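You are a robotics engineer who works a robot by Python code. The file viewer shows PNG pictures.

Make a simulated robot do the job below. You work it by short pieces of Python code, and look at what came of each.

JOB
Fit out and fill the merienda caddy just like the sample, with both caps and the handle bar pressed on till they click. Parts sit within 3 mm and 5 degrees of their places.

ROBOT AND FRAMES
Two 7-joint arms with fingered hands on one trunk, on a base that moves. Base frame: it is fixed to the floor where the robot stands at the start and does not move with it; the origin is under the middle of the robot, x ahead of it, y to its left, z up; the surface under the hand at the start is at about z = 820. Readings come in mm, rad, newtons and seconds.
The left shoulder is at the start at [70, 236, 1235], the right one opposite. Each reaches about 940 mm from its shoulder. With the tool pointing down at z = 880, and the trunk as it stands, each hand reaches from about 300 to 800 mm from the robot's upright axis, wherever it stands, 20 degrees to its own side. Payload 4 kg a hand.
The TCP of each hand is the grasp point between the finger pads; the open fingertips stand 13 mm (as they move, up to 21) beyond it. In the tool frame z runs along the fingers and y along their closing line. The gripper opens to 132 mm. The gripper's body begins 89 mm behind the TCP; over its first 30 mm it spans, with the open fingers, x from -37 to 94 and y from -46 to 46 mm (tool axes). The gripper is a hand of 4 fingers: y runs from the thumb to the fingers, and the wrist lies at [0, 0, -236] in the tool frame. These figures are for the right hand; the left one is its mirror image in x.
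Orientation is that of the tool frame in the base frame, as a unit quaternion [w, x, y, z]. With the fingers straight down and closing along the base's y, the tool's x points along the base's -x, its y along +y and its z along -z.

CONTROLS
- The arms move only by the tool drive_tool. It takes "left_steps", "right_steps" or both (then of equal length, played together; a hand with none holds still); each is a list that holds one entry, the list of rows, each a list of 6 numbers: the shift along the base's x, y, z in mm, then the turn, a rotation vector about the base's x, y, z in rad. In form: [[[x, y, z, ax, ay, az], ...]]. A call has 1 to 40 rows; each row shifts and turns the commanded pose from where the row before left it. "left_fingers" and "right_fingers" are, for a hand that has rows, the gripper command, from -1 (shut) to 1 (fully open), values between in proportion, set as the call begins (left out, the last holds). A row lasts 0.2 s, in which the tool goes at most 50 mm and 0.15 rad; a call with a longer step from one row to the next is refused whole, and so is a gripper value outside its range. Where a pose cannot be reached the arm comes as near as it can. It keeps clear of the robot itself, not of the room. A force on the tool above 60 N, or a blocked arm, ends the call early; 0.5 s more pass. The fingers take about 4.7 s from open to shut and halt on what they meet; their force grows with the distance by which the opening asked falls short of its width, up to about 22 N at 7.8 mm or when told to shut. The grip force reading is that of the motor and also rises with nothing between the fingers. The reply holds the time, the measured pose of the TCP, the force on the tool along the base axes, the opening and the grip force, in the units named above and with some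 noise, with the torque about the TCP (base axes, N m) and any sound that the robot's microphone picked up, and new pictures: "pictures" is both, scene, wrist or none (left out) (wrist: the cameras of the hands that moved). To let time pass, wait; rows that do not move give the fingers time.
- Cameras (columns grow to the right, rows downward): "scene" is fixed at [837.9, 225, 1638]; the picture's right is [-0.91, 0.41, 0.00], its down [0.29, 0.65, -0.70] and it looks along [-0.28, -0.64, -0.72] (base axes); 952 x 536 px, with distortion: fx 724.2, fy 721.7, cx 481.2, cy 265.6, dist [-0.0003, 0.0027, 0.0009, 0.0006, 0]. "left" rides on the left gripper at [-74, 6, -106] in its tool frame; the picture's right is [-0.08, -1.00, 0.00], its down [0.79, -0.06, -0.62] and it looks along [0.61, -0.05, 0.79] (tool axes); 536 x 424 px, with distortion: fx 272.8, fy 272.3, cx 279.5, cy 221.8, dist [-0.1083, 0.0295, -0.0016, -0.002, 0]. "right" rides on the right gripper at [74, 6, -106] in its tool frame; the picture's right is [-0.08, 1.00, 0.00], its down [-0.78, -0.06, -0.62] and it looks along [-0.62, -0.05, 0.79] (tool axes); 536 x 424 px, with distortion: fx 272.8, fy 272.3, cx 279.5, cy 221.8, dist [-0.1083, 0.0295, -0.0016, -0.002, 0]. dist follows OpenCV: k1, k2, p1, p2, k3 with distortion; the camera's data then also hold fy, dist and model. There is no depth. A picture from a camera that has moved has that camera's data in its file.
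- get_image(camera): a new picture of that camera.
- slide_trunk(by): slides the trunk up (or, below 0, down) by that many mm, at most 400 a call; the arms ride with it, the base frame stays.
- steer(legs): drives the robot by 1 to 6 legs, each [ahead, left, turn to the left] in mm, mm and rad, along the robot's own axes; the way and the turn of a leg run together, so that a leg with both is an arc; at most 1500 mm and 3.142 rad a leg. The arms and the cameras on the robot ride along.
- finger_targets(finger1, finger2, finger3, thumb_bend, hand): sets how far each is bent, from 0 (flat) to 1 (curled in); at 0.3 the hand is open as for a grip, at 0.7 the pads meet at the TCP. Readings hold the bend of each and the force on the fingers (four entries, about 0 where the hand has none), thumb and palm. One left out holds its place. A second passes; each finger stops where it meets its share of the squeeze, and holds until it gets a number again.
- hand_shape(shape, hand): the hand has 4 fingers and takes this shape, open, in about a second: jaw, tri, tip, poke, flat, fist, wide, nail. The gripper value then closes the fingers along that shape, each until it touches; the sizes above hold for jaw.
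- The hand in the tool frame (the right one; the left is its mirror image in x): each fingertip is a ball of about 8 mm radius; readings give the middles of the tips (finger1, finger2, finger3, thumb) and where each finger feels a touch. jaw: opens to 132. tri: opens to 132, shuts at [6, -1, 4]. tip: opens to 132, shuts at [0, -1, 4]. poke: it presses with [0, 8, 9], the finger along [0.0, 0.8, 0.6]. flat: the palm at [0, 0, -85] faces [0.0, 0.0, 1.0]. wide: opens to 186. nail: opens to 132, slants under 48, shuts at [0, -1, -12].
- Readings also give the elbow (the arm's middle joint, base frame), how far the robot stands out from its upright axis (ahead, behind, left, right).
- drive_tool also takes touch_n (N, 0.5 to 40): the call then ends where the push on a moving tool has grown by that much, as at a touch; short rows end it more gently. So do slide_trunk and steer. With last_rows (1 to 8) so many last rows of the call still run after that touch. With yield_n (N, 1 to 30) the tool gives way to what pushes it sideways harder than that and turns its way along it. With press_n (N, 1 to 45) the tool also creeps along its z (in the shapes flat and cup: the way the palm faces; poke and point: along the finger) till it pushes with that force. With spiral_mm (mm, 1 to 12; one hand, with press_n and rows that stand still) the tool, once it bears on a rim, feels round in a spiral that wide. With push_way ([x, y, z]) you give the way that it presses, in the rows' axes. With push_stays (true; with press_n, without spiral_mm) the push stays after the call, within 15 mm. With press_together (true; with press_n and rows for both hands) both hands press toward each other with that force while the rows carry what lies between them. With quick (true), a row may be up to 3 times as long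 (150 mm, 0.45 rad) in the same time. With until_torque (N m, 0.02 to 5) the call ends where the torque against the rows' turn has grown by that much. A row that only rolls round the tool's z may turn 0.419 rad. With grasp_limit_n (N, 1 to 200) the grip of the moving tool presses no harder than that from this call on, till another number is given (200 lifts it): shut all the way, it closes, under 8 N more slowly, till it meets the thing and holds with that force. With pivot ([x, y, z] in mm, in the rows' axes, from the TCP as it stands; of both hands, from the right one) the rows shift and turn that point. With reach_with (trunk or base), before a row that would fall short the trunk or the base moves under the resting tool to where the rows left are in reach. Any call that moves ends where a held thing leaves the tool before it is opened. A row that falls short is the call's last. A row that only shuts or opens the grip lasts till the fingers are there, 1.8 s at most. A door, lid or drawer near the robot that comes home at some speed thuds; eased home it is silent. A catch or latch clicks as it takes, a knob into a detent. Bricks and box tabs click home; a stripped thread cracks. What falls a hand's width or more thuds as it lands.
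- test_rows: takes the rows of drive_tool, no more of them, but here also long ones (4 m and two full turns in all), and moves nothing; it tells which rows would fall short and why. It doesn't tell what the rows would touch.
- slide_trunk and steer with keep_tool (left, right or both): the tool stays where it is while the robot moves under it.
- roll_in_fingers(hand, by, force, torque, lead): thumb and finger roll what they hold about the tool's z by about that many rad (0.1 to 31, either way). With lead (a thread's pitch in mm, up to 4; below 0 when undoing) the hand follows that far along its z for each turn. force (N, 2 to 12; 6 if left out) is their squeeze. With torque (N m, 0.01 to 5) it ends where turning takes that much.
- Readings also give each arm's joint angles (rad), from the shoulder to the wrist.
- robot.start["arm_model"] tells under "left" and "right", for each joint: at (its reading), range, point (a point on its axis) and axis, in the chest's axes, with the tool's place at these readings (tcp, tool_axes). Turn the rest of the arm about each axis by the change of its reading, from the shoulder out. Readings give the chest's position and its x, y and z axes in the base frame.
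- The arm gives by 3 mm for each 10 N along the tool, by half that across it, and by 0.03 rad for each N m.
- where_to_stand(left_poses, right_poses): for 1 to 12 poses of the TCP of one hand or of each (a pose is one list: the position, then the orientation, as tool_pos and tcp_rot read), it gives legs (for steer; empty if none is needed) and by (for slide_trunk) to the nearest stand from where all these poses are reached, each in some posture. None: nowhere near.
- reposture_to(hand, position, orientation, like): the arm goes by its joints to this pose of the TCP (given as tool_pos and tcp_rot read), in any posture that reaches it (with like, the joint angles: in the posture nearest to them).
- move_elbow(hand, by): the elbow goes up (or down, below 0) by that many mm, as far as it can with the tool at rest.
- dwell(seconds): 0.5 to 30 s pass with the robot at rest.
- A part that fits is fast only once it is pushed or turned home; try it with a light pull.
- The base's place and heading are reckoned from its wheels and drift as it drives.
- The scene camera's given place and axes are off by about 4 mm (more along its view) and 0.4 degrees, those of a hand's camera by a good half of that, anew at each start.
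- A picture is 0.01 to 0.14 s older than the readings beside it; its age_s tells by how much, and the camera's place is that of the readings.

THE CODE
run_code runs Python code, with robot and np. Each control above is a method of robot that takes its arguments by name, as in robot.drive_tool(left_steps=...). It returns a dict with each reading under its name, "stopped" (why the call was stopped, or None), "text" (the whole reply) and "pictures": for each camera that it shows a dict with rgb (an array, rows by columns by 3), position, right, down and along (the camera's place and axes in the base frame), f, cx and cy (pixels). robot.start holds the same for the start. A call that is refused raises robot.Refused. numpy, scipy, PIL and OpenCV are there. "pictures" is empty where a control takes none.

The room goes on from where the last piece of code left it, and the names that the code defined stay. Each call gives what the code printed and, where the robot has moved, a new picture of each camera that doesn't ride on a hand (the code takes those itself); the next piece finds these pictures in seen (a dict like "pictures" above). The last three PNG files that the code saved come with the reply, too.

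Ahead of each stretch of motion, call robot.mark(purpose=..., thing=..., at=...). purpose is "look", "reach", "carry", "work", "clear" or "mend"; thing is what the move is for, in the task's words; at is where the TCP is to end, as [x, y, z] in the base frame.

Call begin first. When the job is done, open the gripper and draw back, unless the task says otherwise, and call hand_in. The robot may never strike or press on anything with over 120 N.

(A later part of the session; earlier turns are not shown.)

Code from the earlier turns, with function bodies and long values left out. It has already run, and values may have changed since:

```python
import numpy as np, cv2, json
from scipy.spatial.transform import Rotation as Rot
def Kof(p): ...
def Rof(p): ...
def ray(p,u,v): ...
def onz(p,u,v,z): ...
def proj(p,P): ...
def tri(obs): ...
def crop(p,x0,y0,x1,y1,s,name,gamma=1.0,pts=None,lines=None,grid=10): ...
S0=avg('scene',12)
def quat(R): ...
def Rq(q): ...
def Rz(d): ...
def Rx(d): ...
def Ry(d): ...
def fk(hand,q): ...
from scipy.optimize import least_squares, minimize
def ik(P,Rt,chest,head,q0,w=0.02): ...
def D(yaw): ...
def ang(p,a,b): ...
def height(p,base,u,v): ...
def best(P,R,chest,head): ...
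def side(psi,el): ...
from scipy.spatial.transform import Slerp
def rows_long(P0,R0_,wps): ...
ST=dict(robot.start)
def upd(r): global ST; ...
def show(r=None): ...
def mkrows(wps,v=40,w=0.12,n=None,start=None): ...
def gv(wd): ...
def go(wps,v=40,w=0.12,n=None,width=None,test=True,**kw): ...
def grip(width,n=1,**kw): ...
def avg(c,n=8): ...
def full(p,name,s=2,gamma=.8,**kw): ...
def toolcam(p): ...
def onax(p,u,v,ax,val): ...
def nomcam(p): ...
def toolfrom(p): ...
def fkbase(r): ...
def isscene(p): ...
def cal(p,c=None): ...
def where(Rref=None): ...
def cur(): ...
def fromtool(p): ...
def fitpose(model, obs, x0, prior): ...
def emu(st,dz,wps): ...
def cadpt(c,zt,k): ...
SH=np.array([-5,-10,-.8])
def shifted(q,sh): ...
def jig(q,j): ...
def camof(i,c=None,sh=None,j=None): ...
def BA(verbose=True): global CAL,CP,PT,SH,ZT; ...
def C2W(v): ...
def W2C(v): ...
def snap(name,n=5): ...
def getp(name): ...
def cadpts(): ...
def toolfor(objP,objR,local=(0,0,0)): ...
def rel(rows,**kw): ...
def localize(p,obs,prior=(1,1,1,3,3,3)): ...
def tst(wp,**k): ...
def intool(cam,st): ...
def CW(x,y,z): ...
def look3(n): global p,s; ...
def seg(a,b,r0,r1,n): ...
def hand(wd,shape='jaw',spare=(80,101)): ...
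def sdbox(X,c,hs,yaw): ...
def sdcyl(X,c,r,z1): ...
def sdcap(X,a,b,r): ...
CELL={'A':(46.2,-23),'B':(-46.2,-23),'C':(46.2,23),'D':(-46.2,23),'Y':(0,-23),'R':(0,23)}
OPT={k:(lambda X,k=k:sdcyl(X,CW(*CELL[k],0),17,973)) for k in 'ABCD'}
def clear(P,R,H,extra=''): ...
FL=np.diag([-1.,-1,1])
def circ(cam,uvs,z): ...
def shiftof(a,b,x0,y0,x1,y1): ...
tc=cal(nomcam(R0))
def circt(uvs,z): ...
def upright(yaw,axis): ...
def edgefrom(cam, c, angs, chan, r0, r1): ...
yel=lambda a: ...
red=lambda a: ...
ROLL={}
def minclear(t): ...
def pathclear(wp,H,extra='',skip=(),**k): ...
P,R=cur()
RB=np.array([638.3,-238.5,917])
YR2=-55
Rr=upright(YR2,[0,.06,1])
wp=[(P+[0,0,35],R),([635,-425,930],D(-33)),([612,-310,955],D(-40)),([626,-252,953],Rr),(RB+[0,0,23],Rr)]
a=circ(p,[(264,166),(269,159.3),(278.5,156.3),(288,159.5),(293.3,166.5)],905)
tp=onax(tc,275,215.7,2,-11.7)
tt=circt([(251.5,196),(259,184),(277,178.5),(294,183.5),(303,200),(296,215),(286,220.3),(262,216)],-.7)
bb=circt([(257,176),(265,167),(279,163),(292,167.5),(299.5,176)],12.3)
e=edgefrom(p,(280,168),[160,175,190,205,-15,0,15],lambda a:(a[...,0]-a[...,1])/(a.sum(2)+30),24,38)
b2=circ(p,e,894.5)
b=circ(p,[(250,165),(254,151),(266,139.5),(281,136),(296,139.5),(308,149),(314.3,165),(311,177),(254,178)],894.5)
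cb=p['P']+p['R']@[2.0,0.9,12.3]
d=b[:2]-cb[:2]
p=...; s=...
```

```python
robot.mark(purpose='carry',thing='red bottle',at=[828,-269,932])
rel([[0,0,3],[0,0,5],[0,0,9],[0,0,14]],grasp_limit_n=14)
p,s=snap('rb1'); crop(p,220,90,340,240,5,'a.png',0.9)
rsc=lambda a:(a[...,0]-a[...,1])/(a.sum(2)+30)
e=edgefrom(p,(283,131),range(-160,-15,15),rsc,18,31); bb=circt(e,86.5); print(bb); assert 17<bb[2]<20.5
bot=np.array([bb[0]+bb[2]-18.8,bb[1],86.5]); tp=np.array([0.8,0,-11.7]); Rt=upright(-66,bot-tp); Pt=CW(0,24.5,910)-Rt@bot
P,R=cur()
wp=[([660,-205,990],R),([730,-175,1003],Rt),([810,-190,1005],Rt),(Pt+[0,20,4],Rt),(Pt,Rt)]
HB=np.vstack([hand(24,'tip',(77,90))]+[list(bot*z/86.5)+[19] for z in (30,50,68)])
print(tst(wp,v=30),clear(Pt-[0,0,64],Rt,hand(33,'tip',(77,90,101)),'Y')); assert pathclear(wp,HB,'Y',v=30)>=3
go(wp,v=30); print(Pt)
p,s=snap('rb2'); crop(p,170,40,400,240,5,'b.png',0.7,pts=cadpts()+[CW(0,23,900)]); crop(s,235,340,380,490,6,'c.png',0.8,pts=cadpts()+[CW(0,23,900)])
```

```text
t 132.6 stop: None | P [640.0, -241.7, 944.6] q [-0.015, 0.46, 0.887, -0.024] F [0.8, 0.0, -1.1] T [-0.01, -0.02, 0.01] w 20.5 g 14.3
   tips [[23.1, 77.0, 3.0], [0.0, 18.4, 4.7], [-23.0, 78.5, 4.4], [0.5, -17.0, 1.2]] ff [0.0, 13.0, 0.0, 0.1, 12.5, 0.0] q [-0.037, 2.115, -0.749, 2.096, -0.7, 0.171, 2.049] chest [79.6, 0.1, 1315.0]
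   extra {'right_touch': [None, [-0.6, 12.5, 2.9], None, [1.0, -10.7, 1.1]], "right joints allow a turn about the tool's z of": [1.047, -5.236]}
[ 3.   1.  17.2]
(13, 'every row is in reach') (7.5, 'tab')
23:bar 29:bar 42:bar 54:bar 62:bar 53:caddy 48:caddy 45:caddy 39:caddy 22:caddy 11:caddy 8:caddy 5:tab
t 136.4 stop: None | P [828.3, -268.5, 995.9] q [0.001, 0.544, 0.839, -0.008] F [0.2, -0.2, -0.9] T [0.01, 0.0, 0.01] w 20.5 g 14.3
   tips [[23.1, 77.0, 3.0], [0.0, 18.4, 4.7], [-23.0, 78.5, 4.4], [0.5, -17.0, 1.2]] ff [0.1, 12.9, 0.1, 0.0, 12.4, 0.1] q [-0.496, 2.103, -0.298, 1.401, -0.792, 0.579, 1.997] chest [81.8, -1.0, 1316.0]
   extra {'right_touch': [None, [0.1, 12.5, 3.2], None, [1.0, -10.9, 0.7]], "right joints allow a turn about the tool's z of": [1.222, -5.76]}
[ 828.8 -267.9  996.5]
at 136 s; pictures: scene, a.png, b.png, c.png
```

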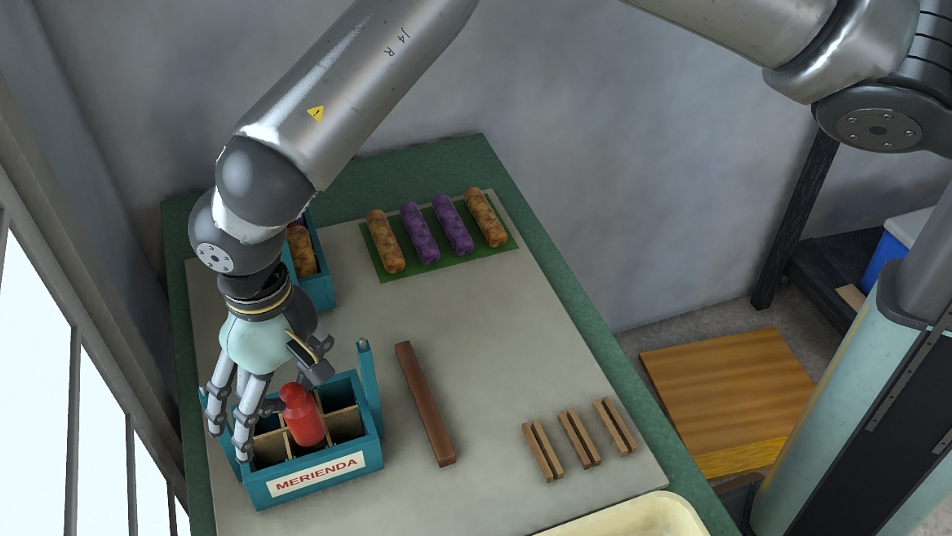

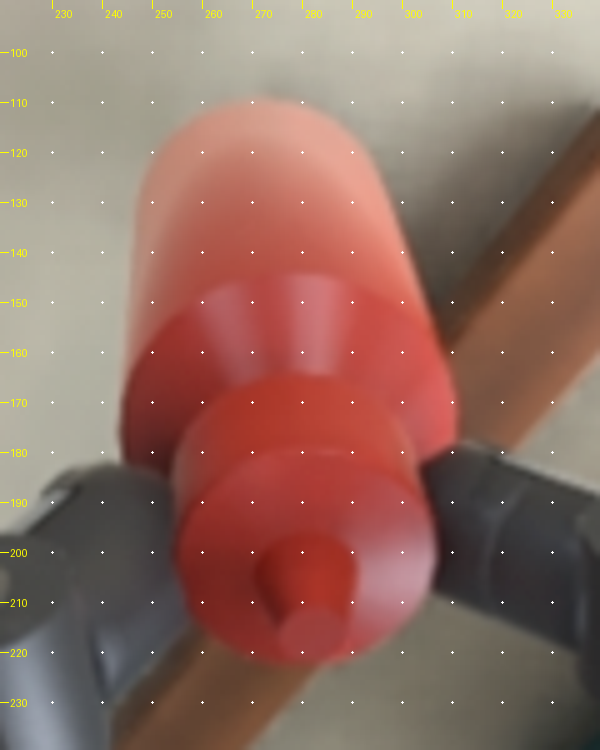

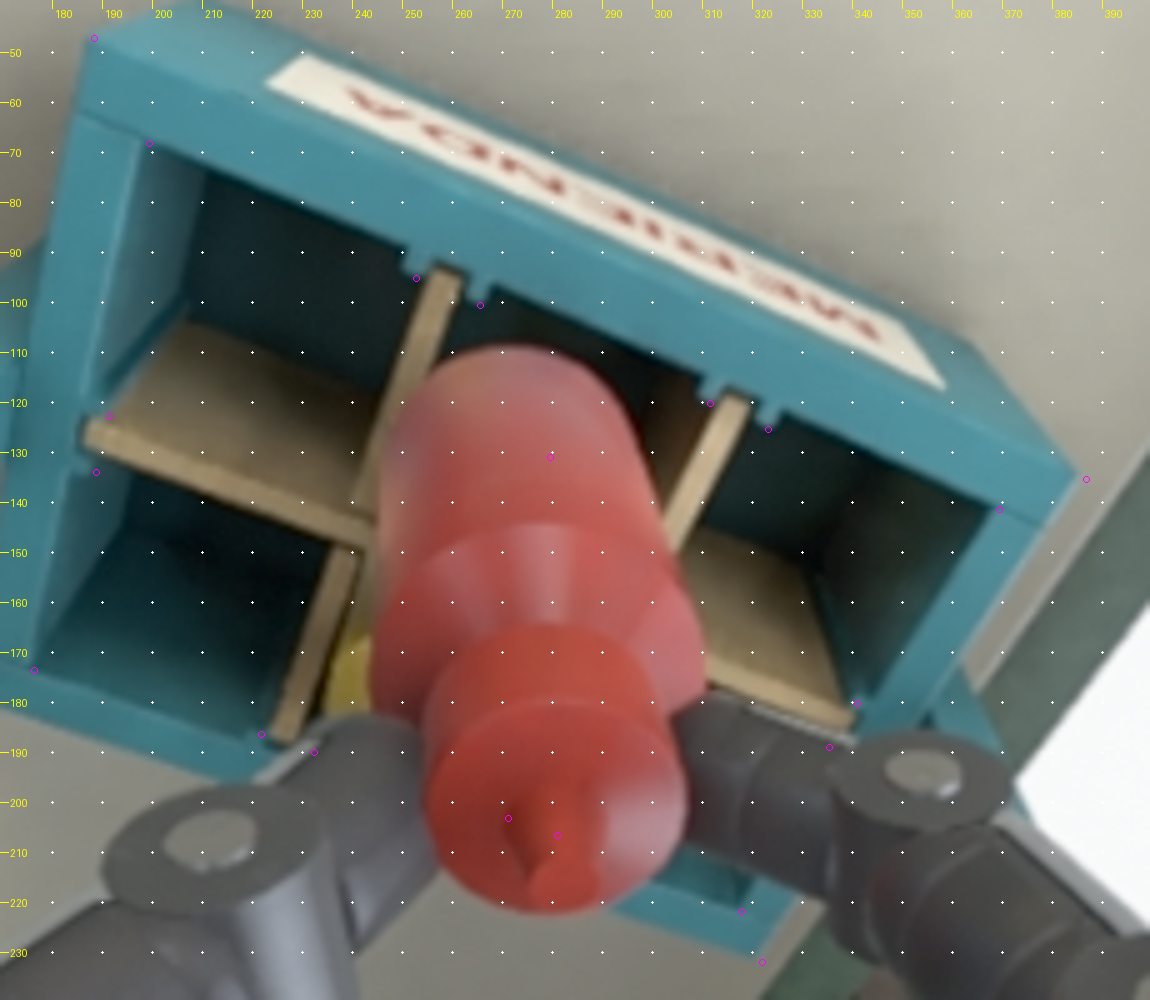

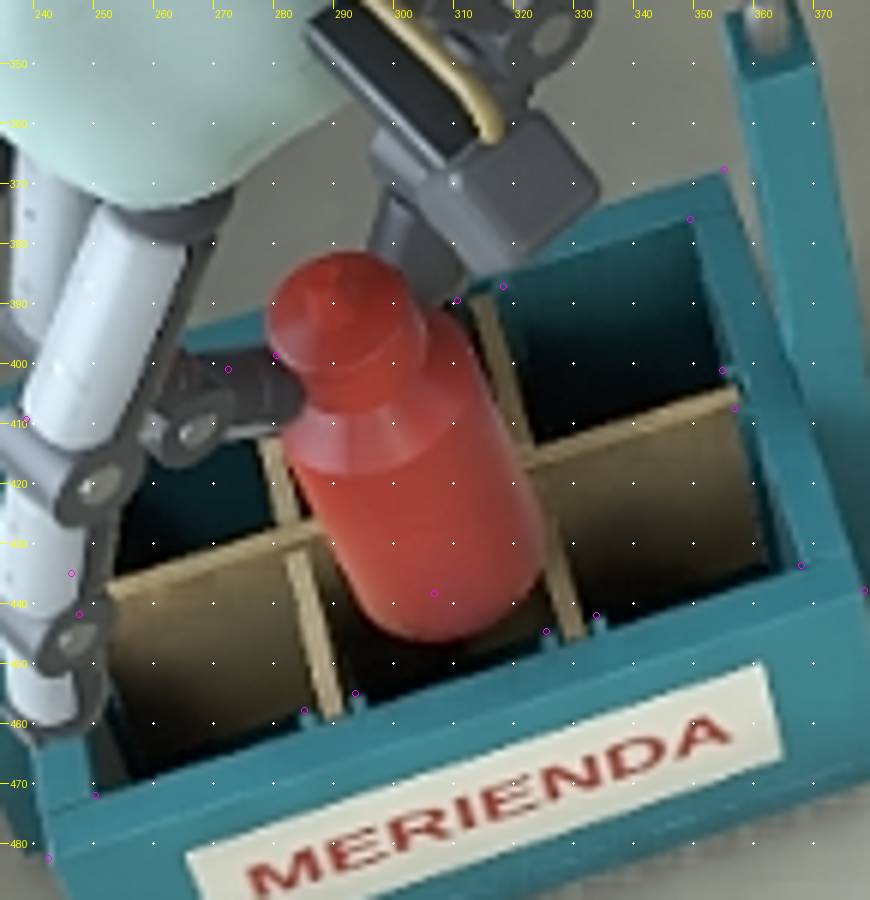

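```python
pj=localize(p,{('to',-1,1):(187,46.7),('ti',-1,1):(198,67.7),('ry',1,-1,-1):(251.7,94.7),('ry',1,-1,1):(264.5,100),('ry',1,1,-1):(310.3,119.5),('ry',1,1,1):(322,124.5),('to',1,1):(385.3,134.2),('ti',1,1):(368,140.5)})
e=edgefrom(p,(272,132),list(range(-125,-15,12)),lambda a:a[...,0],18,31); bb=circt(e,86.5); tp=onax(tc,282.3,216,2,-11.7)
bot=np.array([bb[0],bb[1],86.5]); P,R=pj['P'],pj['R']; B=P+R@bot; print(bb,tp,W2C(B),W2C(P+R@tp))
es=edgefrom(s,(309,432),[20,35,50,65,80,95,110,125,140],lambda a:a[...,0],9,20); cs=circ(s,es,B[2]); print(cs,W2C([cs[0],cs[1],B[2]]))
Rt=upright(-68,bot-tp); Pt=CW(0,23.3,907)-Rt@bot; dP=Pt-P; dR=Rot.from_matrix(Rt@R.T).as_rotvec(); print(dP,np.degrees(dR),clear(Pt-[0,0,62],Rt,hand(33,'tip',(77,90,101)),'Y'))
rel([list(dP*k)+list(dR*k) for k in (.3,.4,.3)])
p,s=snap('rb3'); crop(p,170,40,400,240,5,'b.png',0.7,pts=cadpts()+[CW(0,23,900)]); crop(s,235,340,380,490,6,'c.png',0.8,pts=cadpts()+[CW(0,23,900)])
```

```text
jig [ 0.7 -0.   0.7  0.2 -2.1 -1.2] res [ 0.1  0.1  0.2 -0.  -0.2 -0.1 -0.3 -0.1  0.1  0.  -0.1  0.   0.2  0.2  0.1  0. ]
[ 1.9 -4.4 18.6] [  0.4   2.2 -11.7] [-4.6 21.6 76.5] [  2.4  24.6 174.7]
[ 824.1 -269.1   18.4    0.1] [-4.3 22.3 76.5]
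[-1.6 -0.8 -2.9] [ 1.4 -4.2 -1.9] (6.2, 'tab')
t 137.6 stop: None | P [828.0, -268.8, 993.6] q [0.026, 0.559, 0.828, 0.023] F [-0.6, -0.4, 0.4] T [-0.03, -0.02, 0.02] w 20.9 g 14.2
   tips [[23.1, 77.0, 3.0], [-0.3, 17.1, 5.4], [-23.0, 78.5, 4.4], [-0.1, -17.5, 3.0]] ff [0.1, 13.0, 0.1, 0.0, 12.5, 0.1] q [-0.342, 2.053, -0.377, 1.487, -0.778, 0.461, 2.035] chest [82.1, -1.1, 1316.0]
   extra {'right_touch': [None, [-0.3, 13.8, 3.4], None, [1.4, -11.6, 1.8]], "right joints allow a turn about the tool's z of": [1.222, -5.76]}
at 138 s; pictures: scene, b.png, c.png
```

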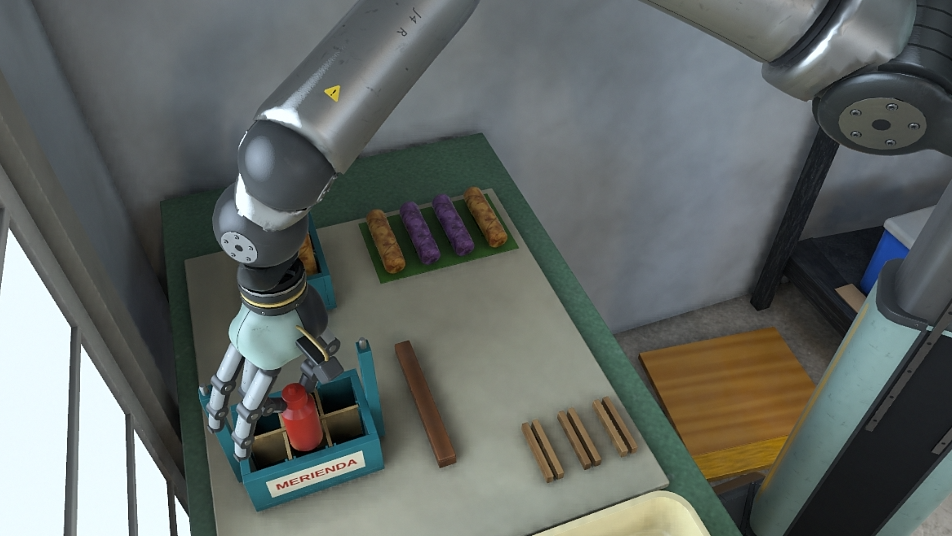

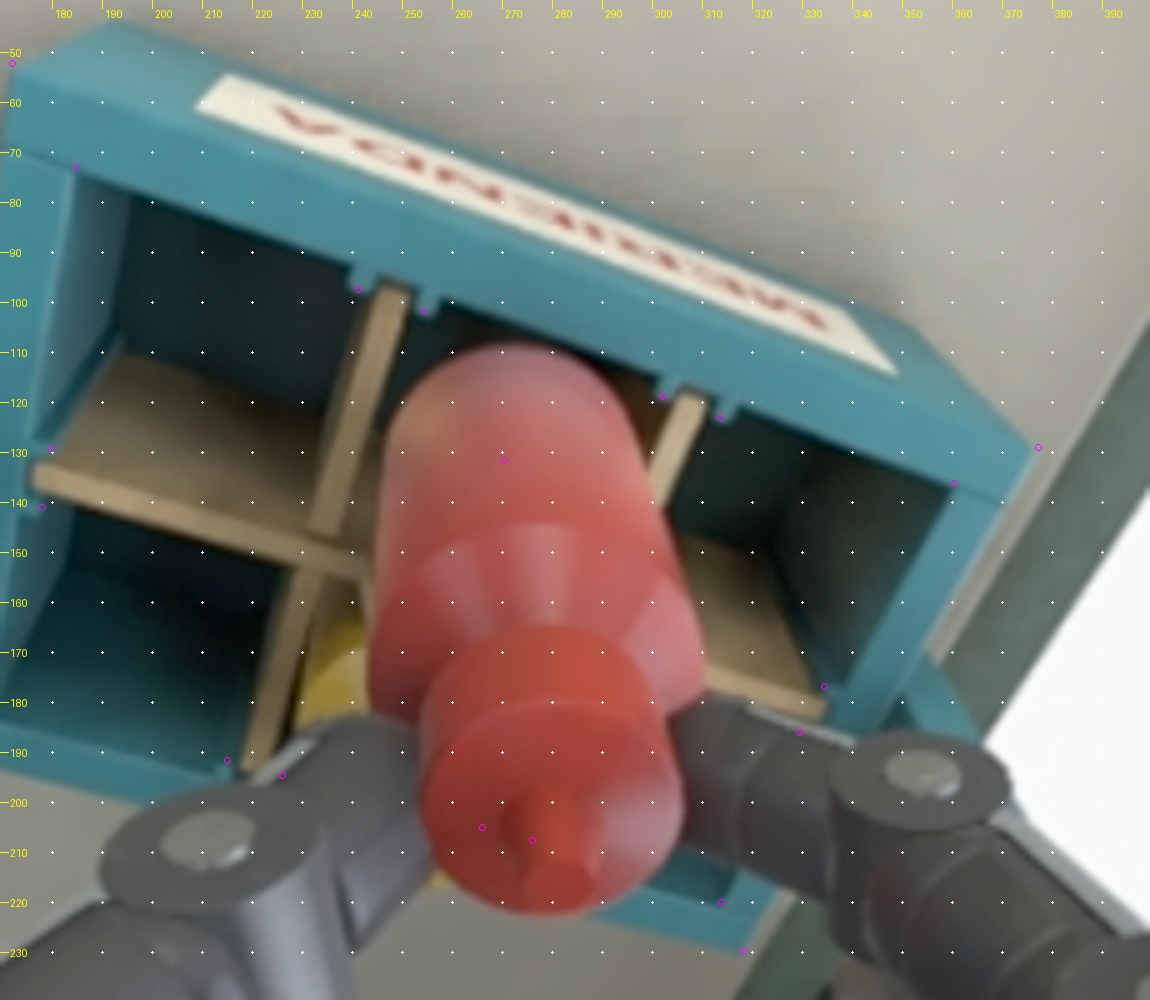

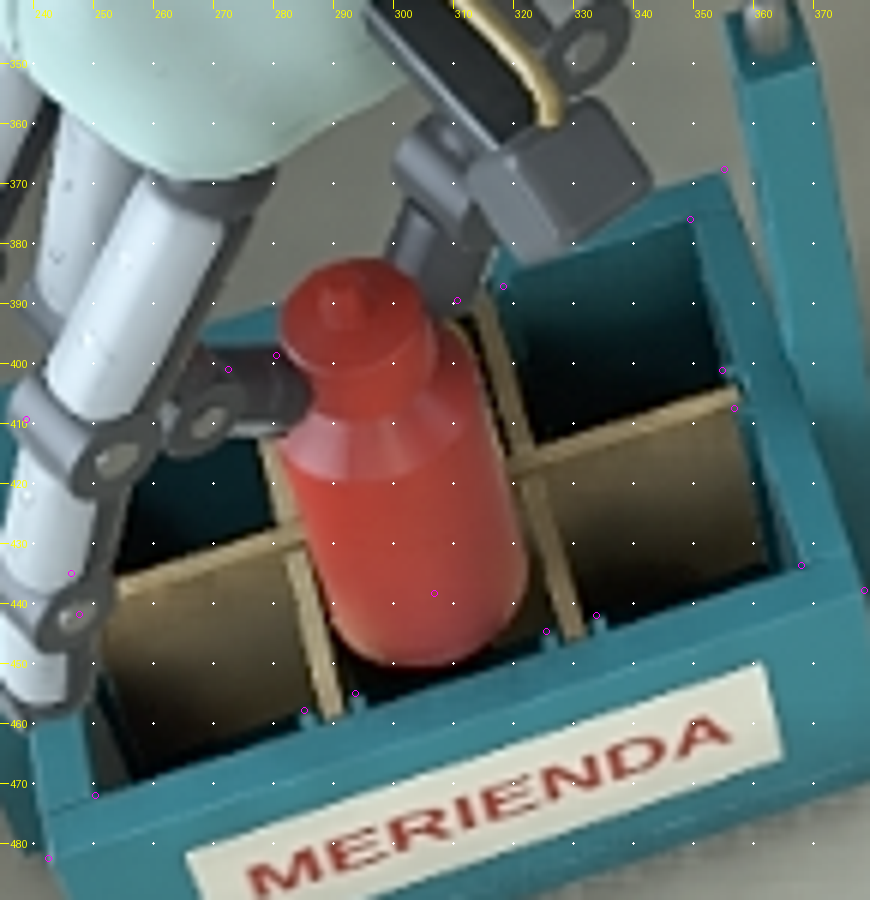

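```python
rel([[0,0,-3],[0,0,-4],[0,0,-4]]+[[0,0,-5]]*9+[[0,0,-3]]+[[0,0,-2]]*5,touch_n=3.5)
p,s=snap('rb4'); crop(p,150,40,420,300,4,'b.png',0.7,pts=cadpts()); crop(s,235,360,380,490,6,'c.png',0.8,pts=cadpts()+[CW(0,23,943)])
print(clear(p['P'],p['R'],hand(32,'tip',(77,90,101)),'Y'))
# plan for the rolls, nothing moves
def pickpose(n,al=45,dtop=22,dz=0):
    A_,B_=ROLL[n]; u=(A_-B_)/np.linalg.norm(A_-B_); R=side(np.degrees(np.arctan2(u[1],u[0])),90-al); return A_-u*dtop+[0,0,dz]-R[:,2]*4,R
HT=hand(44,'tip',(77,90,102))
for n,rest in (('1','234'),('2','34'),('3','4'),('4','')):
    print(n,[(al,clear(*pickpose(n,al),HT,rest),clear(*pickpose(n,al),hand(44,'tip',(95,102)),rest)) for al in (35,40,45)])
```

```text
t 141.7 stop: stopped in row 17 (right hand): the force on the tool changed by as much as was asked; the commanded pose now lies on the row's line, as far along as the tool got | P [826.5, -267.6, 932.1] q [0.025, 0.559, 0.829, 0.023] F [0.3, -0.1, 0.9] T [0.0, 0.06, 0.0] w 20.9 g 13.9
   tips [[23.1, 77.0, 3.0], [0.0, 15.9, 4.2], [-23.0, 78.5, 4.4], [-0.1, -17.5, 3.0]] ff [0.0, 12.8, 0.0, 0.0, 11.9, 0.1] q [-0.538, 1.965, -0.251, 1.438, -0.723, 0.386, 2.035] chest [81.6, -1.2, 1316.0]
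   extra {'right_touch': [None, [0.3, 11.8, 2.9], None, [0.6, -12.2, 0.6]], "right joints allow a turn about the tool's z of": [1.222, -5.934], 'stopped in row 17 (right hand)': "the force on the tool changed by as much as was asked; the commanded pose now lies on the row's line, as far along as the tool got"}
(7.9, 'tab')
1 [(35, (-2.7, '2'), (-2.7, '2')), (40, (-4.3, 'table'), (-3.2, '2')), (45, (-5.8, 'table'), (-3.8, '2'))]
2 [(35, (-2.7, 'table'), (-2.1, '3')), (40, (-4.3, 'table'), (-2.7, '3')), (45, (-5.8, 'table'), (-3.3, '3'))]
3 [(35, (-4.1, '4'), (-4.1, '4')), (40, (-4.3, '4'), (-4.3, '4')), (45, (-5.8, 'table'), (-5.0, '4'))]
4 [(35, (-2.7, 'table'), (5.4, 'table')), (40, (-4.3, 'table'), (3.3, 'table')), (45, (-5.8, 'table'), (1.2, 'table'))]
at 142 s; pictures: scene, b.png, c.png
```

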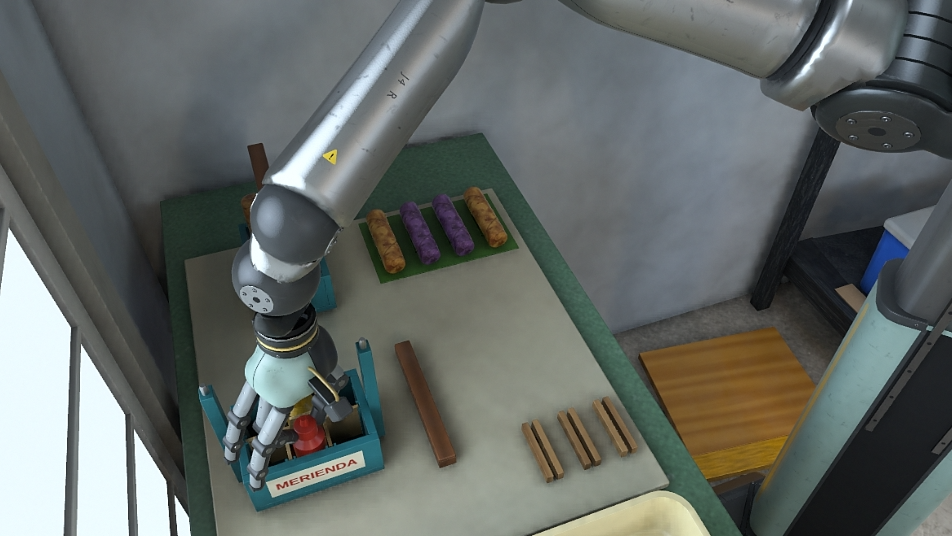

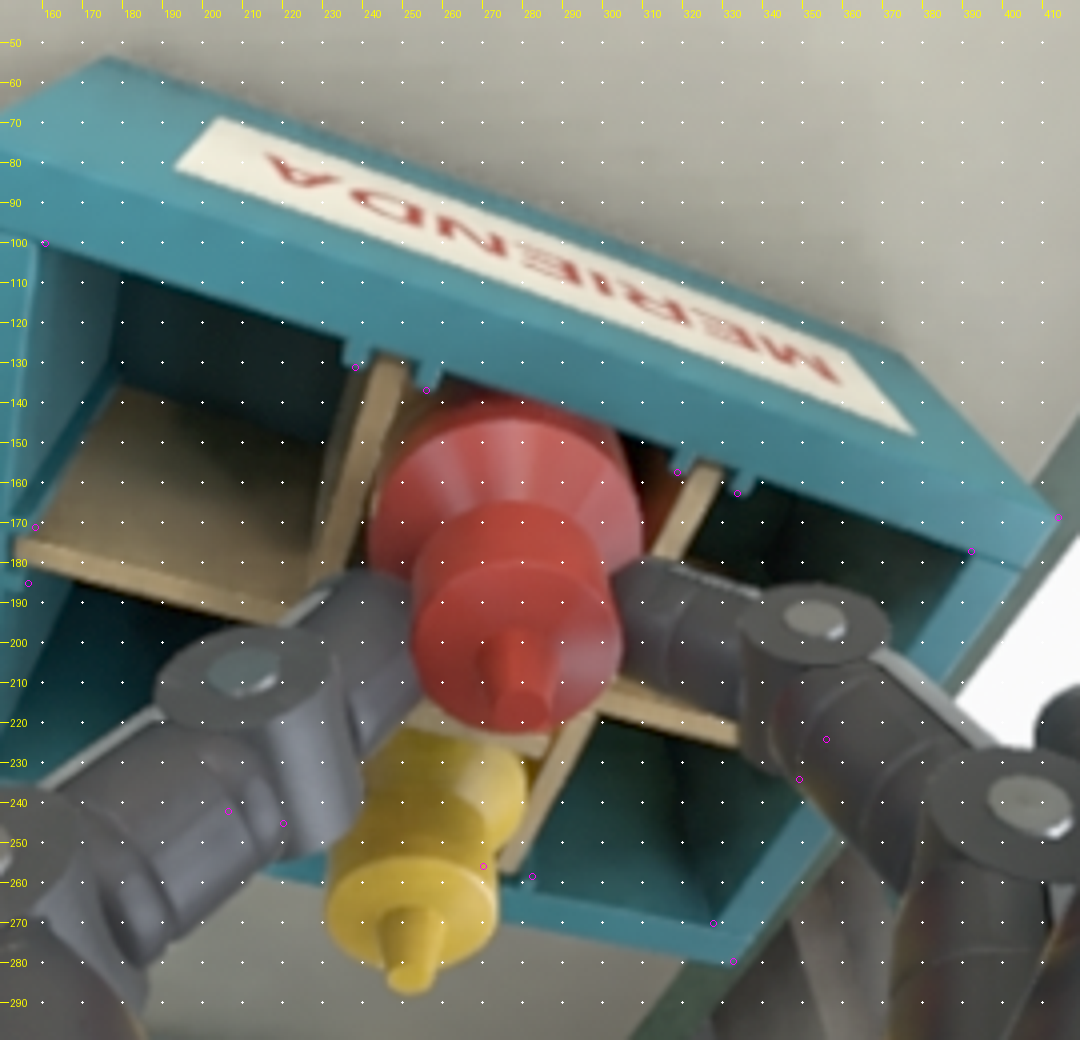

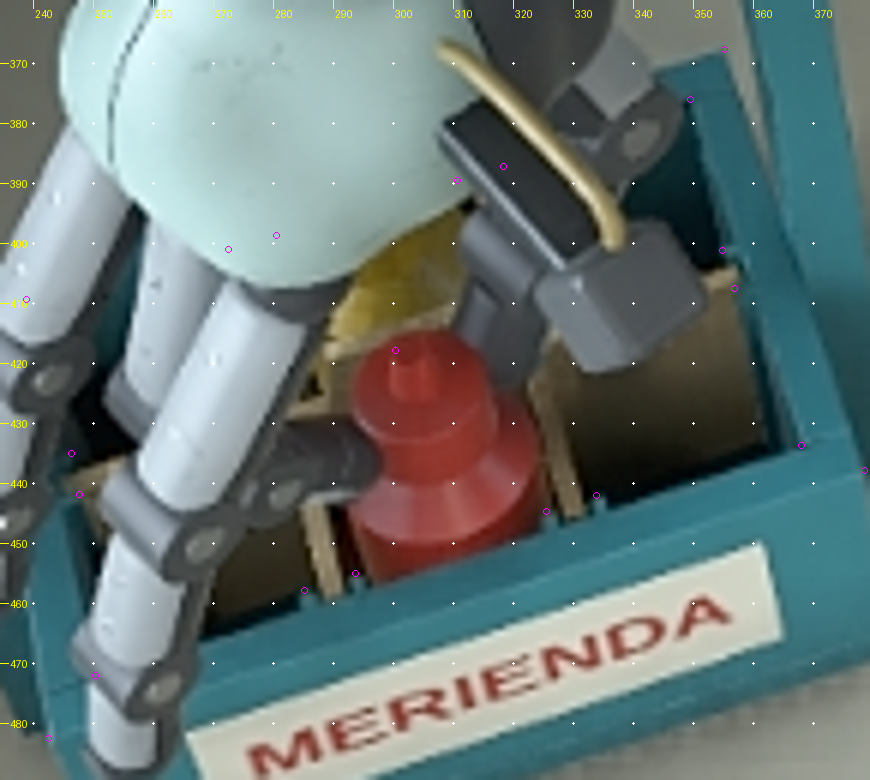

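```python
for k in 'ABCD': OPT[k]=lambda X,k=k:sdcyl(X,CW(*CELL[k],0),17,975)
for k in 'YR': OPT[k]=lambda X,k=k:np.minimum.reduce([sdcyl(X,CW(*CELL[k],0),19,907),sdcyl(X,CW(*CELL[k],0),13,934),sdcyl(X,CW(*CELL[k],0),4,945)])
AL=39
def placepose(k,psi,zm=954): R=side(psi,AL)@FL; h=np.array([np.cos(np.radians(psi)),np.sin(np.radians(psi)),0]); return CW(*CELL[k],zm)+h*2.5-R[:,2]*4,R
H=hand(43,'tip',spare=(82,92,101)); order='CADB'
for i,k in enumerate(order):
    print(k,' '.join(f'{psi}:{c[0]:.0f}' for psi in range(-180,180,5) for c in [clear(*placepose(k,psi),H,'YR'+order[:i])] if c[0]>3))
for k,n,psi in (('C','1',148),('C','1',-148),('A','2',-120),('D','3',-155),('B','4',-85)):
    Pp,Rp=pickpose(n,AL,20,2.5); Pq,Rq_=placepose(k,psi)
    w=[(cur()[0]+[0,0,110],cur()[1]),([620,-330,1000],D(0)),(Pp+[0,0,50],Rp),(Pp,Rp),(Pp+[0,0,60],Rp),(Pq+[-40,-20,120],Rq_),(Pq+[0,0,105],Rq_),(Pq,Rq_)]
    print(k,psi,round(np.degrees(Rot.from_matrix(Rq_@Rp.T).magnitude())),robot.test_rows(right_steps=[rows_long(*cur(),w)])['text'].split('\n')[0])
```

```text
C -145:5 105:5 110:8 115:9 120:10 125:11 130:13 135:14 140:16 145:19 150:20 155:12 160:5
A -140:4 -135:8 -130:12 -125:11 -120:9 -115:9 -110:8 -105:7 -100:7 -95:7 -90:6 -85:4
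D -175:4 -170:7 -165:10 -160:12 -155:12 -150:12 -145:11 -140:8 -135:6 -130:4 -45:4
B -100:5 -95:6 -90:6 -85:6 -80:6 -75:7 -70:7 -65:4 -45:4
C 148 137 every row is in reach
C -148 102 every row is in reach
A -120 93 every row is in reach
D -155 105 every row is in reach
B -85 90 every row is in reach
at 142 s; pictures: scene
```

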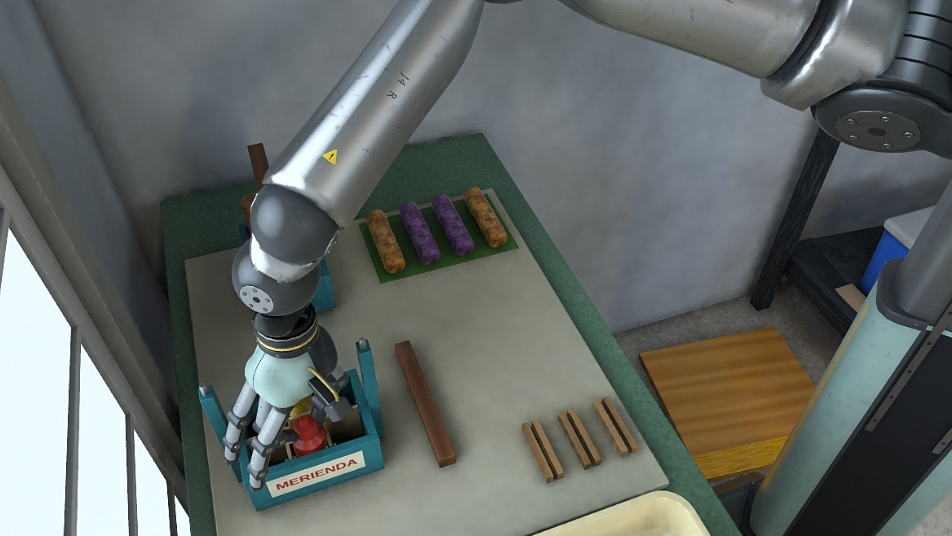

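```python
P,R=cur(); Pp,Rp=pickpose('1',AL,20,2.5)
def mid(Ra,Rb,t): return Slerp([0,1],Rot.from_matrix(np.array([Ra,Rb])))(t).as_matrix()
wp=[(P+[-2,3,50],R),([815,-262,1040],R),([700,-310,1055],mid(R,Rp,.25)),([560,-420,985],mid(R,Rp,.68)),(Pp+[8,22,60],mid(R,Rp,.95)),(Pp+[0,10,30],Rp)]
print(tst(wp,v=42,w=.14)); assert pathclear(wp,hand(33,'tip',(90,102)),'YR1234',v=42,w=.14)>=2
robot.mark(purpose='clear',thing='red bottle',at=[815,-262,1040])
grip(32)
robot.mark(purpose='reach',thing='golden roll',at=[float(x) for x in Pp.round()])
go(wp,v=42,w=.14,width=41)
p,s=snap('r1pre'); full(p,'a.png',pts=[x for v in ROLL.values() for x in v]); crop(s,400,140,560,290,6,'b.png',0.7,pts=[x for v in ROLL.values() for x in v]); crop(s,220,340,390,490,6,'c.png',0.6,pts=cadpts()+[CW(0,-23,943),CW(0,23,943)])
```

```text
(25, 'every row is in reach')
2:R 7:R 15:post- 32:post- 27:post- 20:post- 21:post- 20:post- 23:post- 32:post- 32:post- 43:post- 61:post- 81:post- 99:post- 102:post- 110:post- 112:table 103:table 94:table 76:2 56:1 36:1 20:1 15:1
t 143.2 stop: None | P [826.5, -268.9, 930.2] q [0.026, 0.56, 0.828, 0.024] F [0.1, 0.8, -0.7] T [-0.03, -0.06, -0.04] w 32.0 g 0.1
   tips [[23.5, 94.6, -5.9], [0.4, 22.8, 4.9], [-22.5, 94.5, -6.3], [0.3, -25.0, 3.5]] ff [0.1, 0.0, 0.0, 0.0, 0.0, 0.0] q [-0.541, 1.963, -0.25, 1.435, -0.721, 0.386, 2.033] chest [81.7, -1.1, 1316.0]
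   extra {'right_mean force': [0.21, -0.02, 0.39], "right joints allow a turn about the tool's z of": [1.222, -5.934]}
t 149.3 stop: None | P [459.7, -535.9, 887.5] q [-0.245, -0.64, 0.692, -0.226] F [-0.4, -0.1, -0.2] T [0.01, -0.04, 0.01] w 41.7 g 0.1
   tips [[22.5, 102.4, -12.0], [0.2, 28.8, 5.2], [-23.3, 102.3, -11.6], [0.4, -30.1, 2.6]] ff [0.0, 0.1, 0.0, 0.0, 0.0, 0.0] q [-0.529, 2.004, -1.182, 2.121, -0.443, -0.532, -0.428] chest [79.5, -2.5, 1315.1]
   extra {"right joints allow a turn about the tool's z of": [3.491, -2.618]}
at 149 s; pictures: scene, a.png, b.png, c.png
```

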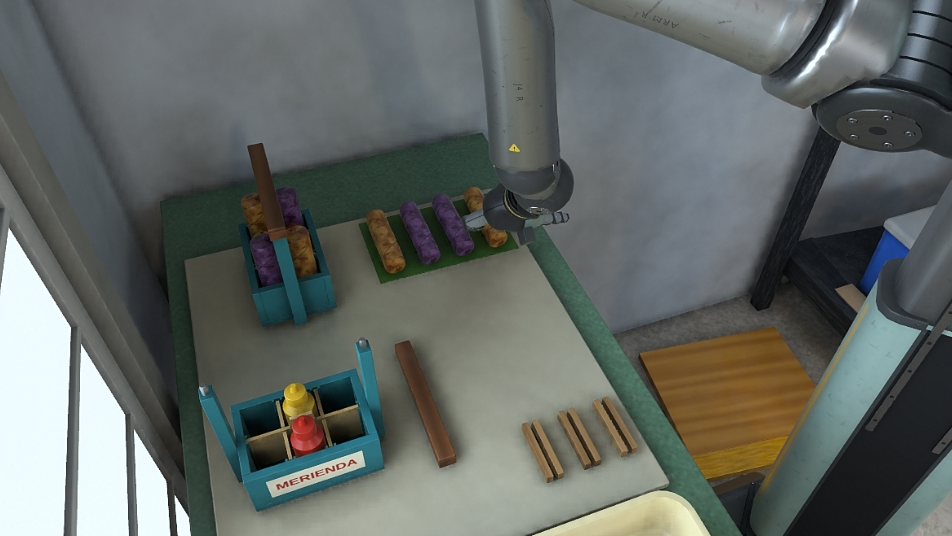

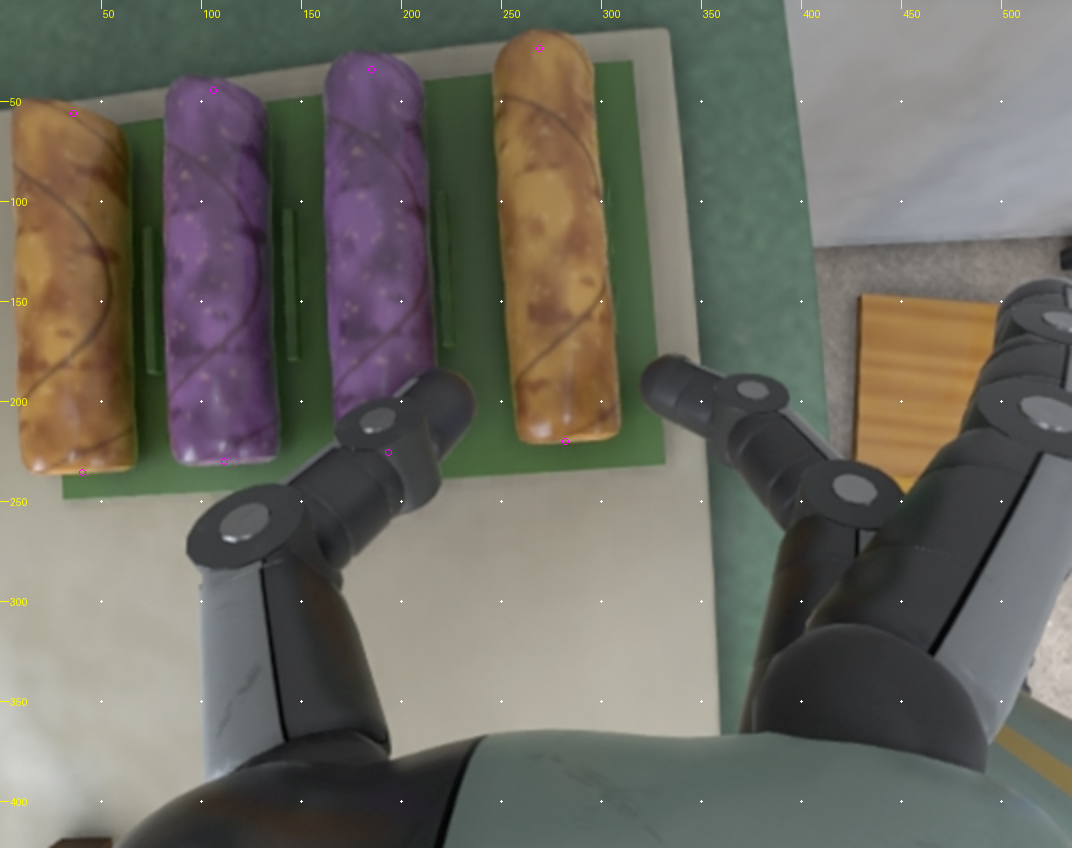

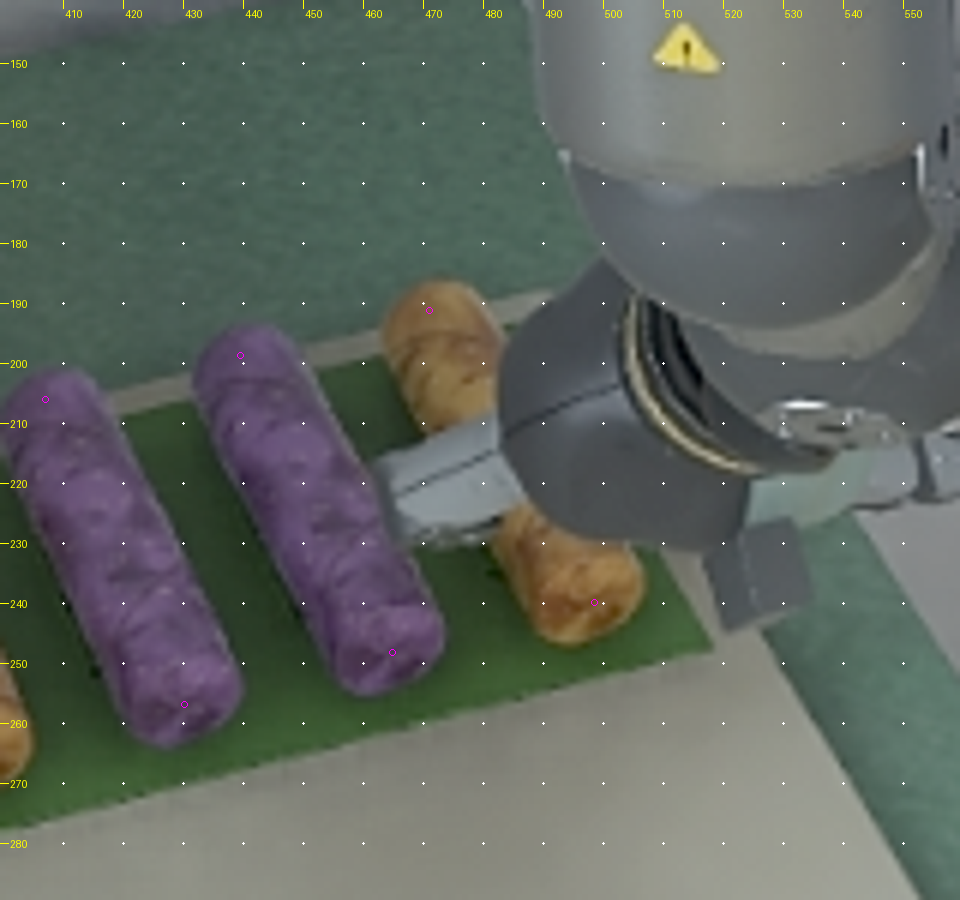

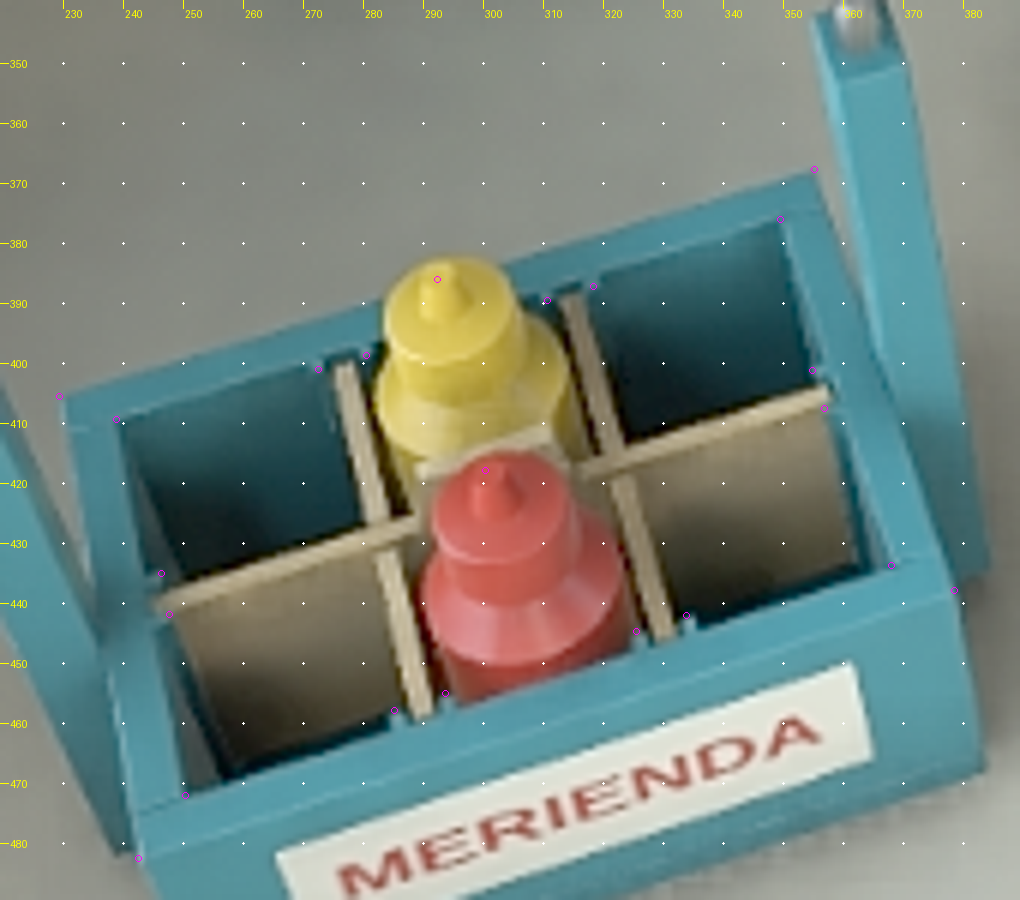

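```python
from scipy.ndimage import map_coordinates
def siledges(cam,A_,B_,r,ts,win=4,sides=(1,-1)):
    I=cv2.GaussianBlur(cam['rgb'].astype(np.float32),(0,0),.6); u=(B_-A_)/np.linalg.norm(B_-A_); out=[]
    for t in ts:
        C=A_+u*t; v=C-cam['position']; v-=u*(v@u); dist=np.linalg.norm(v); v/=dist; n=np.cross(u,v)
        for sg in sides:
            E=C+r*(sg*n*np.sqrt(1-(r/dist)**2)-v*r/dist); e0,e1,e2=proj(cam,[E,E+u,E+sg*n]); ta=(e1-e0)/np.linalg.norm(e1-e0); no=np.array([-ta[1],ta[0]])
            if not(5<e0[0]<I.shape[1]-5 and 5<e0[1]<I.shape[0]-5): continue
            k=np.arange(-win,win,.1); g=0
            for c in range(3):
                prof=np.mean([map_coordinates(I[...,c],[e0[1]+k*no[1]+j*ta[1],e0[0]+k*no[0]+j*ta[0]],order=1) for j in (-1,0,1)],0)
                g=g+np.gradient(cv2.GaussianBlur(prof[:,None],(0,0),5)[:,0])**2
            out.append(e0+k[np.argmax(g)]*no)
    return out
def fitcyl(obs,A_,B_,r=16.8,pri=(8,8,8,8,1.)):
    u=(B_-A_)/np.linalg.norm(B_-A_); a=np.cross(u,[0,0,1.] if abs(u[2])<.7 else [0,1.,0]); a/=np.linalg.norm(a); b=np.cross(u,a)
    rays=[(c['position'],ray(c,*e),c['f']) for c,es in obs for e in es]
    def ends(x): return A_+a*x[0]+b*x[1],B_+a*x[2]+b*x[3]
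    def f(x):
        A2,B2=ends(x); w=B2-A2; res=[]
        for o,d,ff in rays:
            n=np.cross(d,w); n/=np.linalg.norm(n); res.append((abs((A2-o)@n)-r-x[4])/.4)
        return np.r_[res,x/pri]
    o=least_squares(f,np.zeros(5),loss='soft_l1'); return (*ends(o.x),round(r+o.x[4],1),round(float(np.median(np.abs(f(o.x)[:-5])))*.4,2))
s0=shifted(cal(S0),SH)
for n in '1234':
    A_,B_=ROLL[n]; ts=np.arange(12 if n!='2' else 40,115,6)
    o=fitcyl([(p,siledges(p,A_,B_,16.8,ts)),(s0,siledges(s0,A_,B_,16.8,ts,2.5))],A_,B_); print(n,o); ROLL[n]=o[:2]
print(onz(p,283,220.5,851),onz(p,269,13.5,864))
```

```text
1 (array([ 459.1, -527.7,  848.7]), array([ 450.5, -656.4,  846.8]), np.float64(16.7), 0.18)
2 (array([ 515.6, -532. ,  850.5]), array([ 507.2, -660. ,  847.6]), np.float64(16.7), 0.19)
3 (array([ 571.6, -536.4,  850.2]), array([ 563.5, -664.5,  848.6]), np.float64(16.6), 0.21)
4 (array([ 627.9, -539.9,  850.3]), array([ 619.4, -668. ,  848.1]), np.float64(16.5), 0.14)
[ 459.6 -527.4  851. ] [ 449.9 -653.1  864. ]
at 149 s; pictures: none, as the robot has not moved
```

```python
for n in '1234':
    A_,B_=ROLL[n]; A_=A_.copy();B_=B_.copy(); A_[2]=B_[2]=850; ROLL[n]=(A_,B_)
Pp,Rp=pickpose('1',AL,20,2.5); Pp=Pp+Rp[:,1]*1.0
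go([(Pp+[0,4,12],Rp),(Pp,Rp)],v=12,width=38.5); where(Rp); print(Pp)
p,s=snap('r1at'); crop(p,130,0,400,290,4,'a.png',0.8)
A_,B_=ROLL['1']; o=fitcyl([(p,siledges(p,A_,B_,16.7,np.arange(35,110,6)))],A_,B_,16.7,(8,8,8,8,.05)); print([p['R'].T@(x-p['P']) for x in o[:2]],o)
```

```text
t 150.7 stop: None | P [456.8, -544.0, 855.6] q [-0.243, -0.647, 0.686, -0.227] F [-1.0, 0.4, 1.4] T [-0.01, -0.03, -0.01] w 39.8 g 0.0
   tips [[22.5, 100.1, -9.2], [0.2, 27.0, 5.3], [-22.6, 99.0, -10.5], [-0.2, -29.4, 4.2]] ff [0.1, 0.0, 0.1, 0.0, 0.3, 0.0] q [-0.543, 1.901, -1.154, 2.04, -0.461, -0.567, -0.463] chest [79.3, -2.5, 1315.1]
   extra {'right_touch': [None, None, None, [-4.0, -45.8, -11.8]], "right joints allow a turn about the tool's z of": [3.491, -2.618]}
world TCP [ 456.8 -544.   855.6] [0.16, 0.16, 0.39]
[ 456.9 -545.1  855.6]
[array([-14.7,  -1.2,  -7.9]), array([81.8, -0.6, 78. ])] (array([ 458.9, -527.7,  852.5]), array([ 450.8, -656.5,  846.3]), np.float64(16.7), 0.14)
at 151 s; pictures: scene, a.png
```

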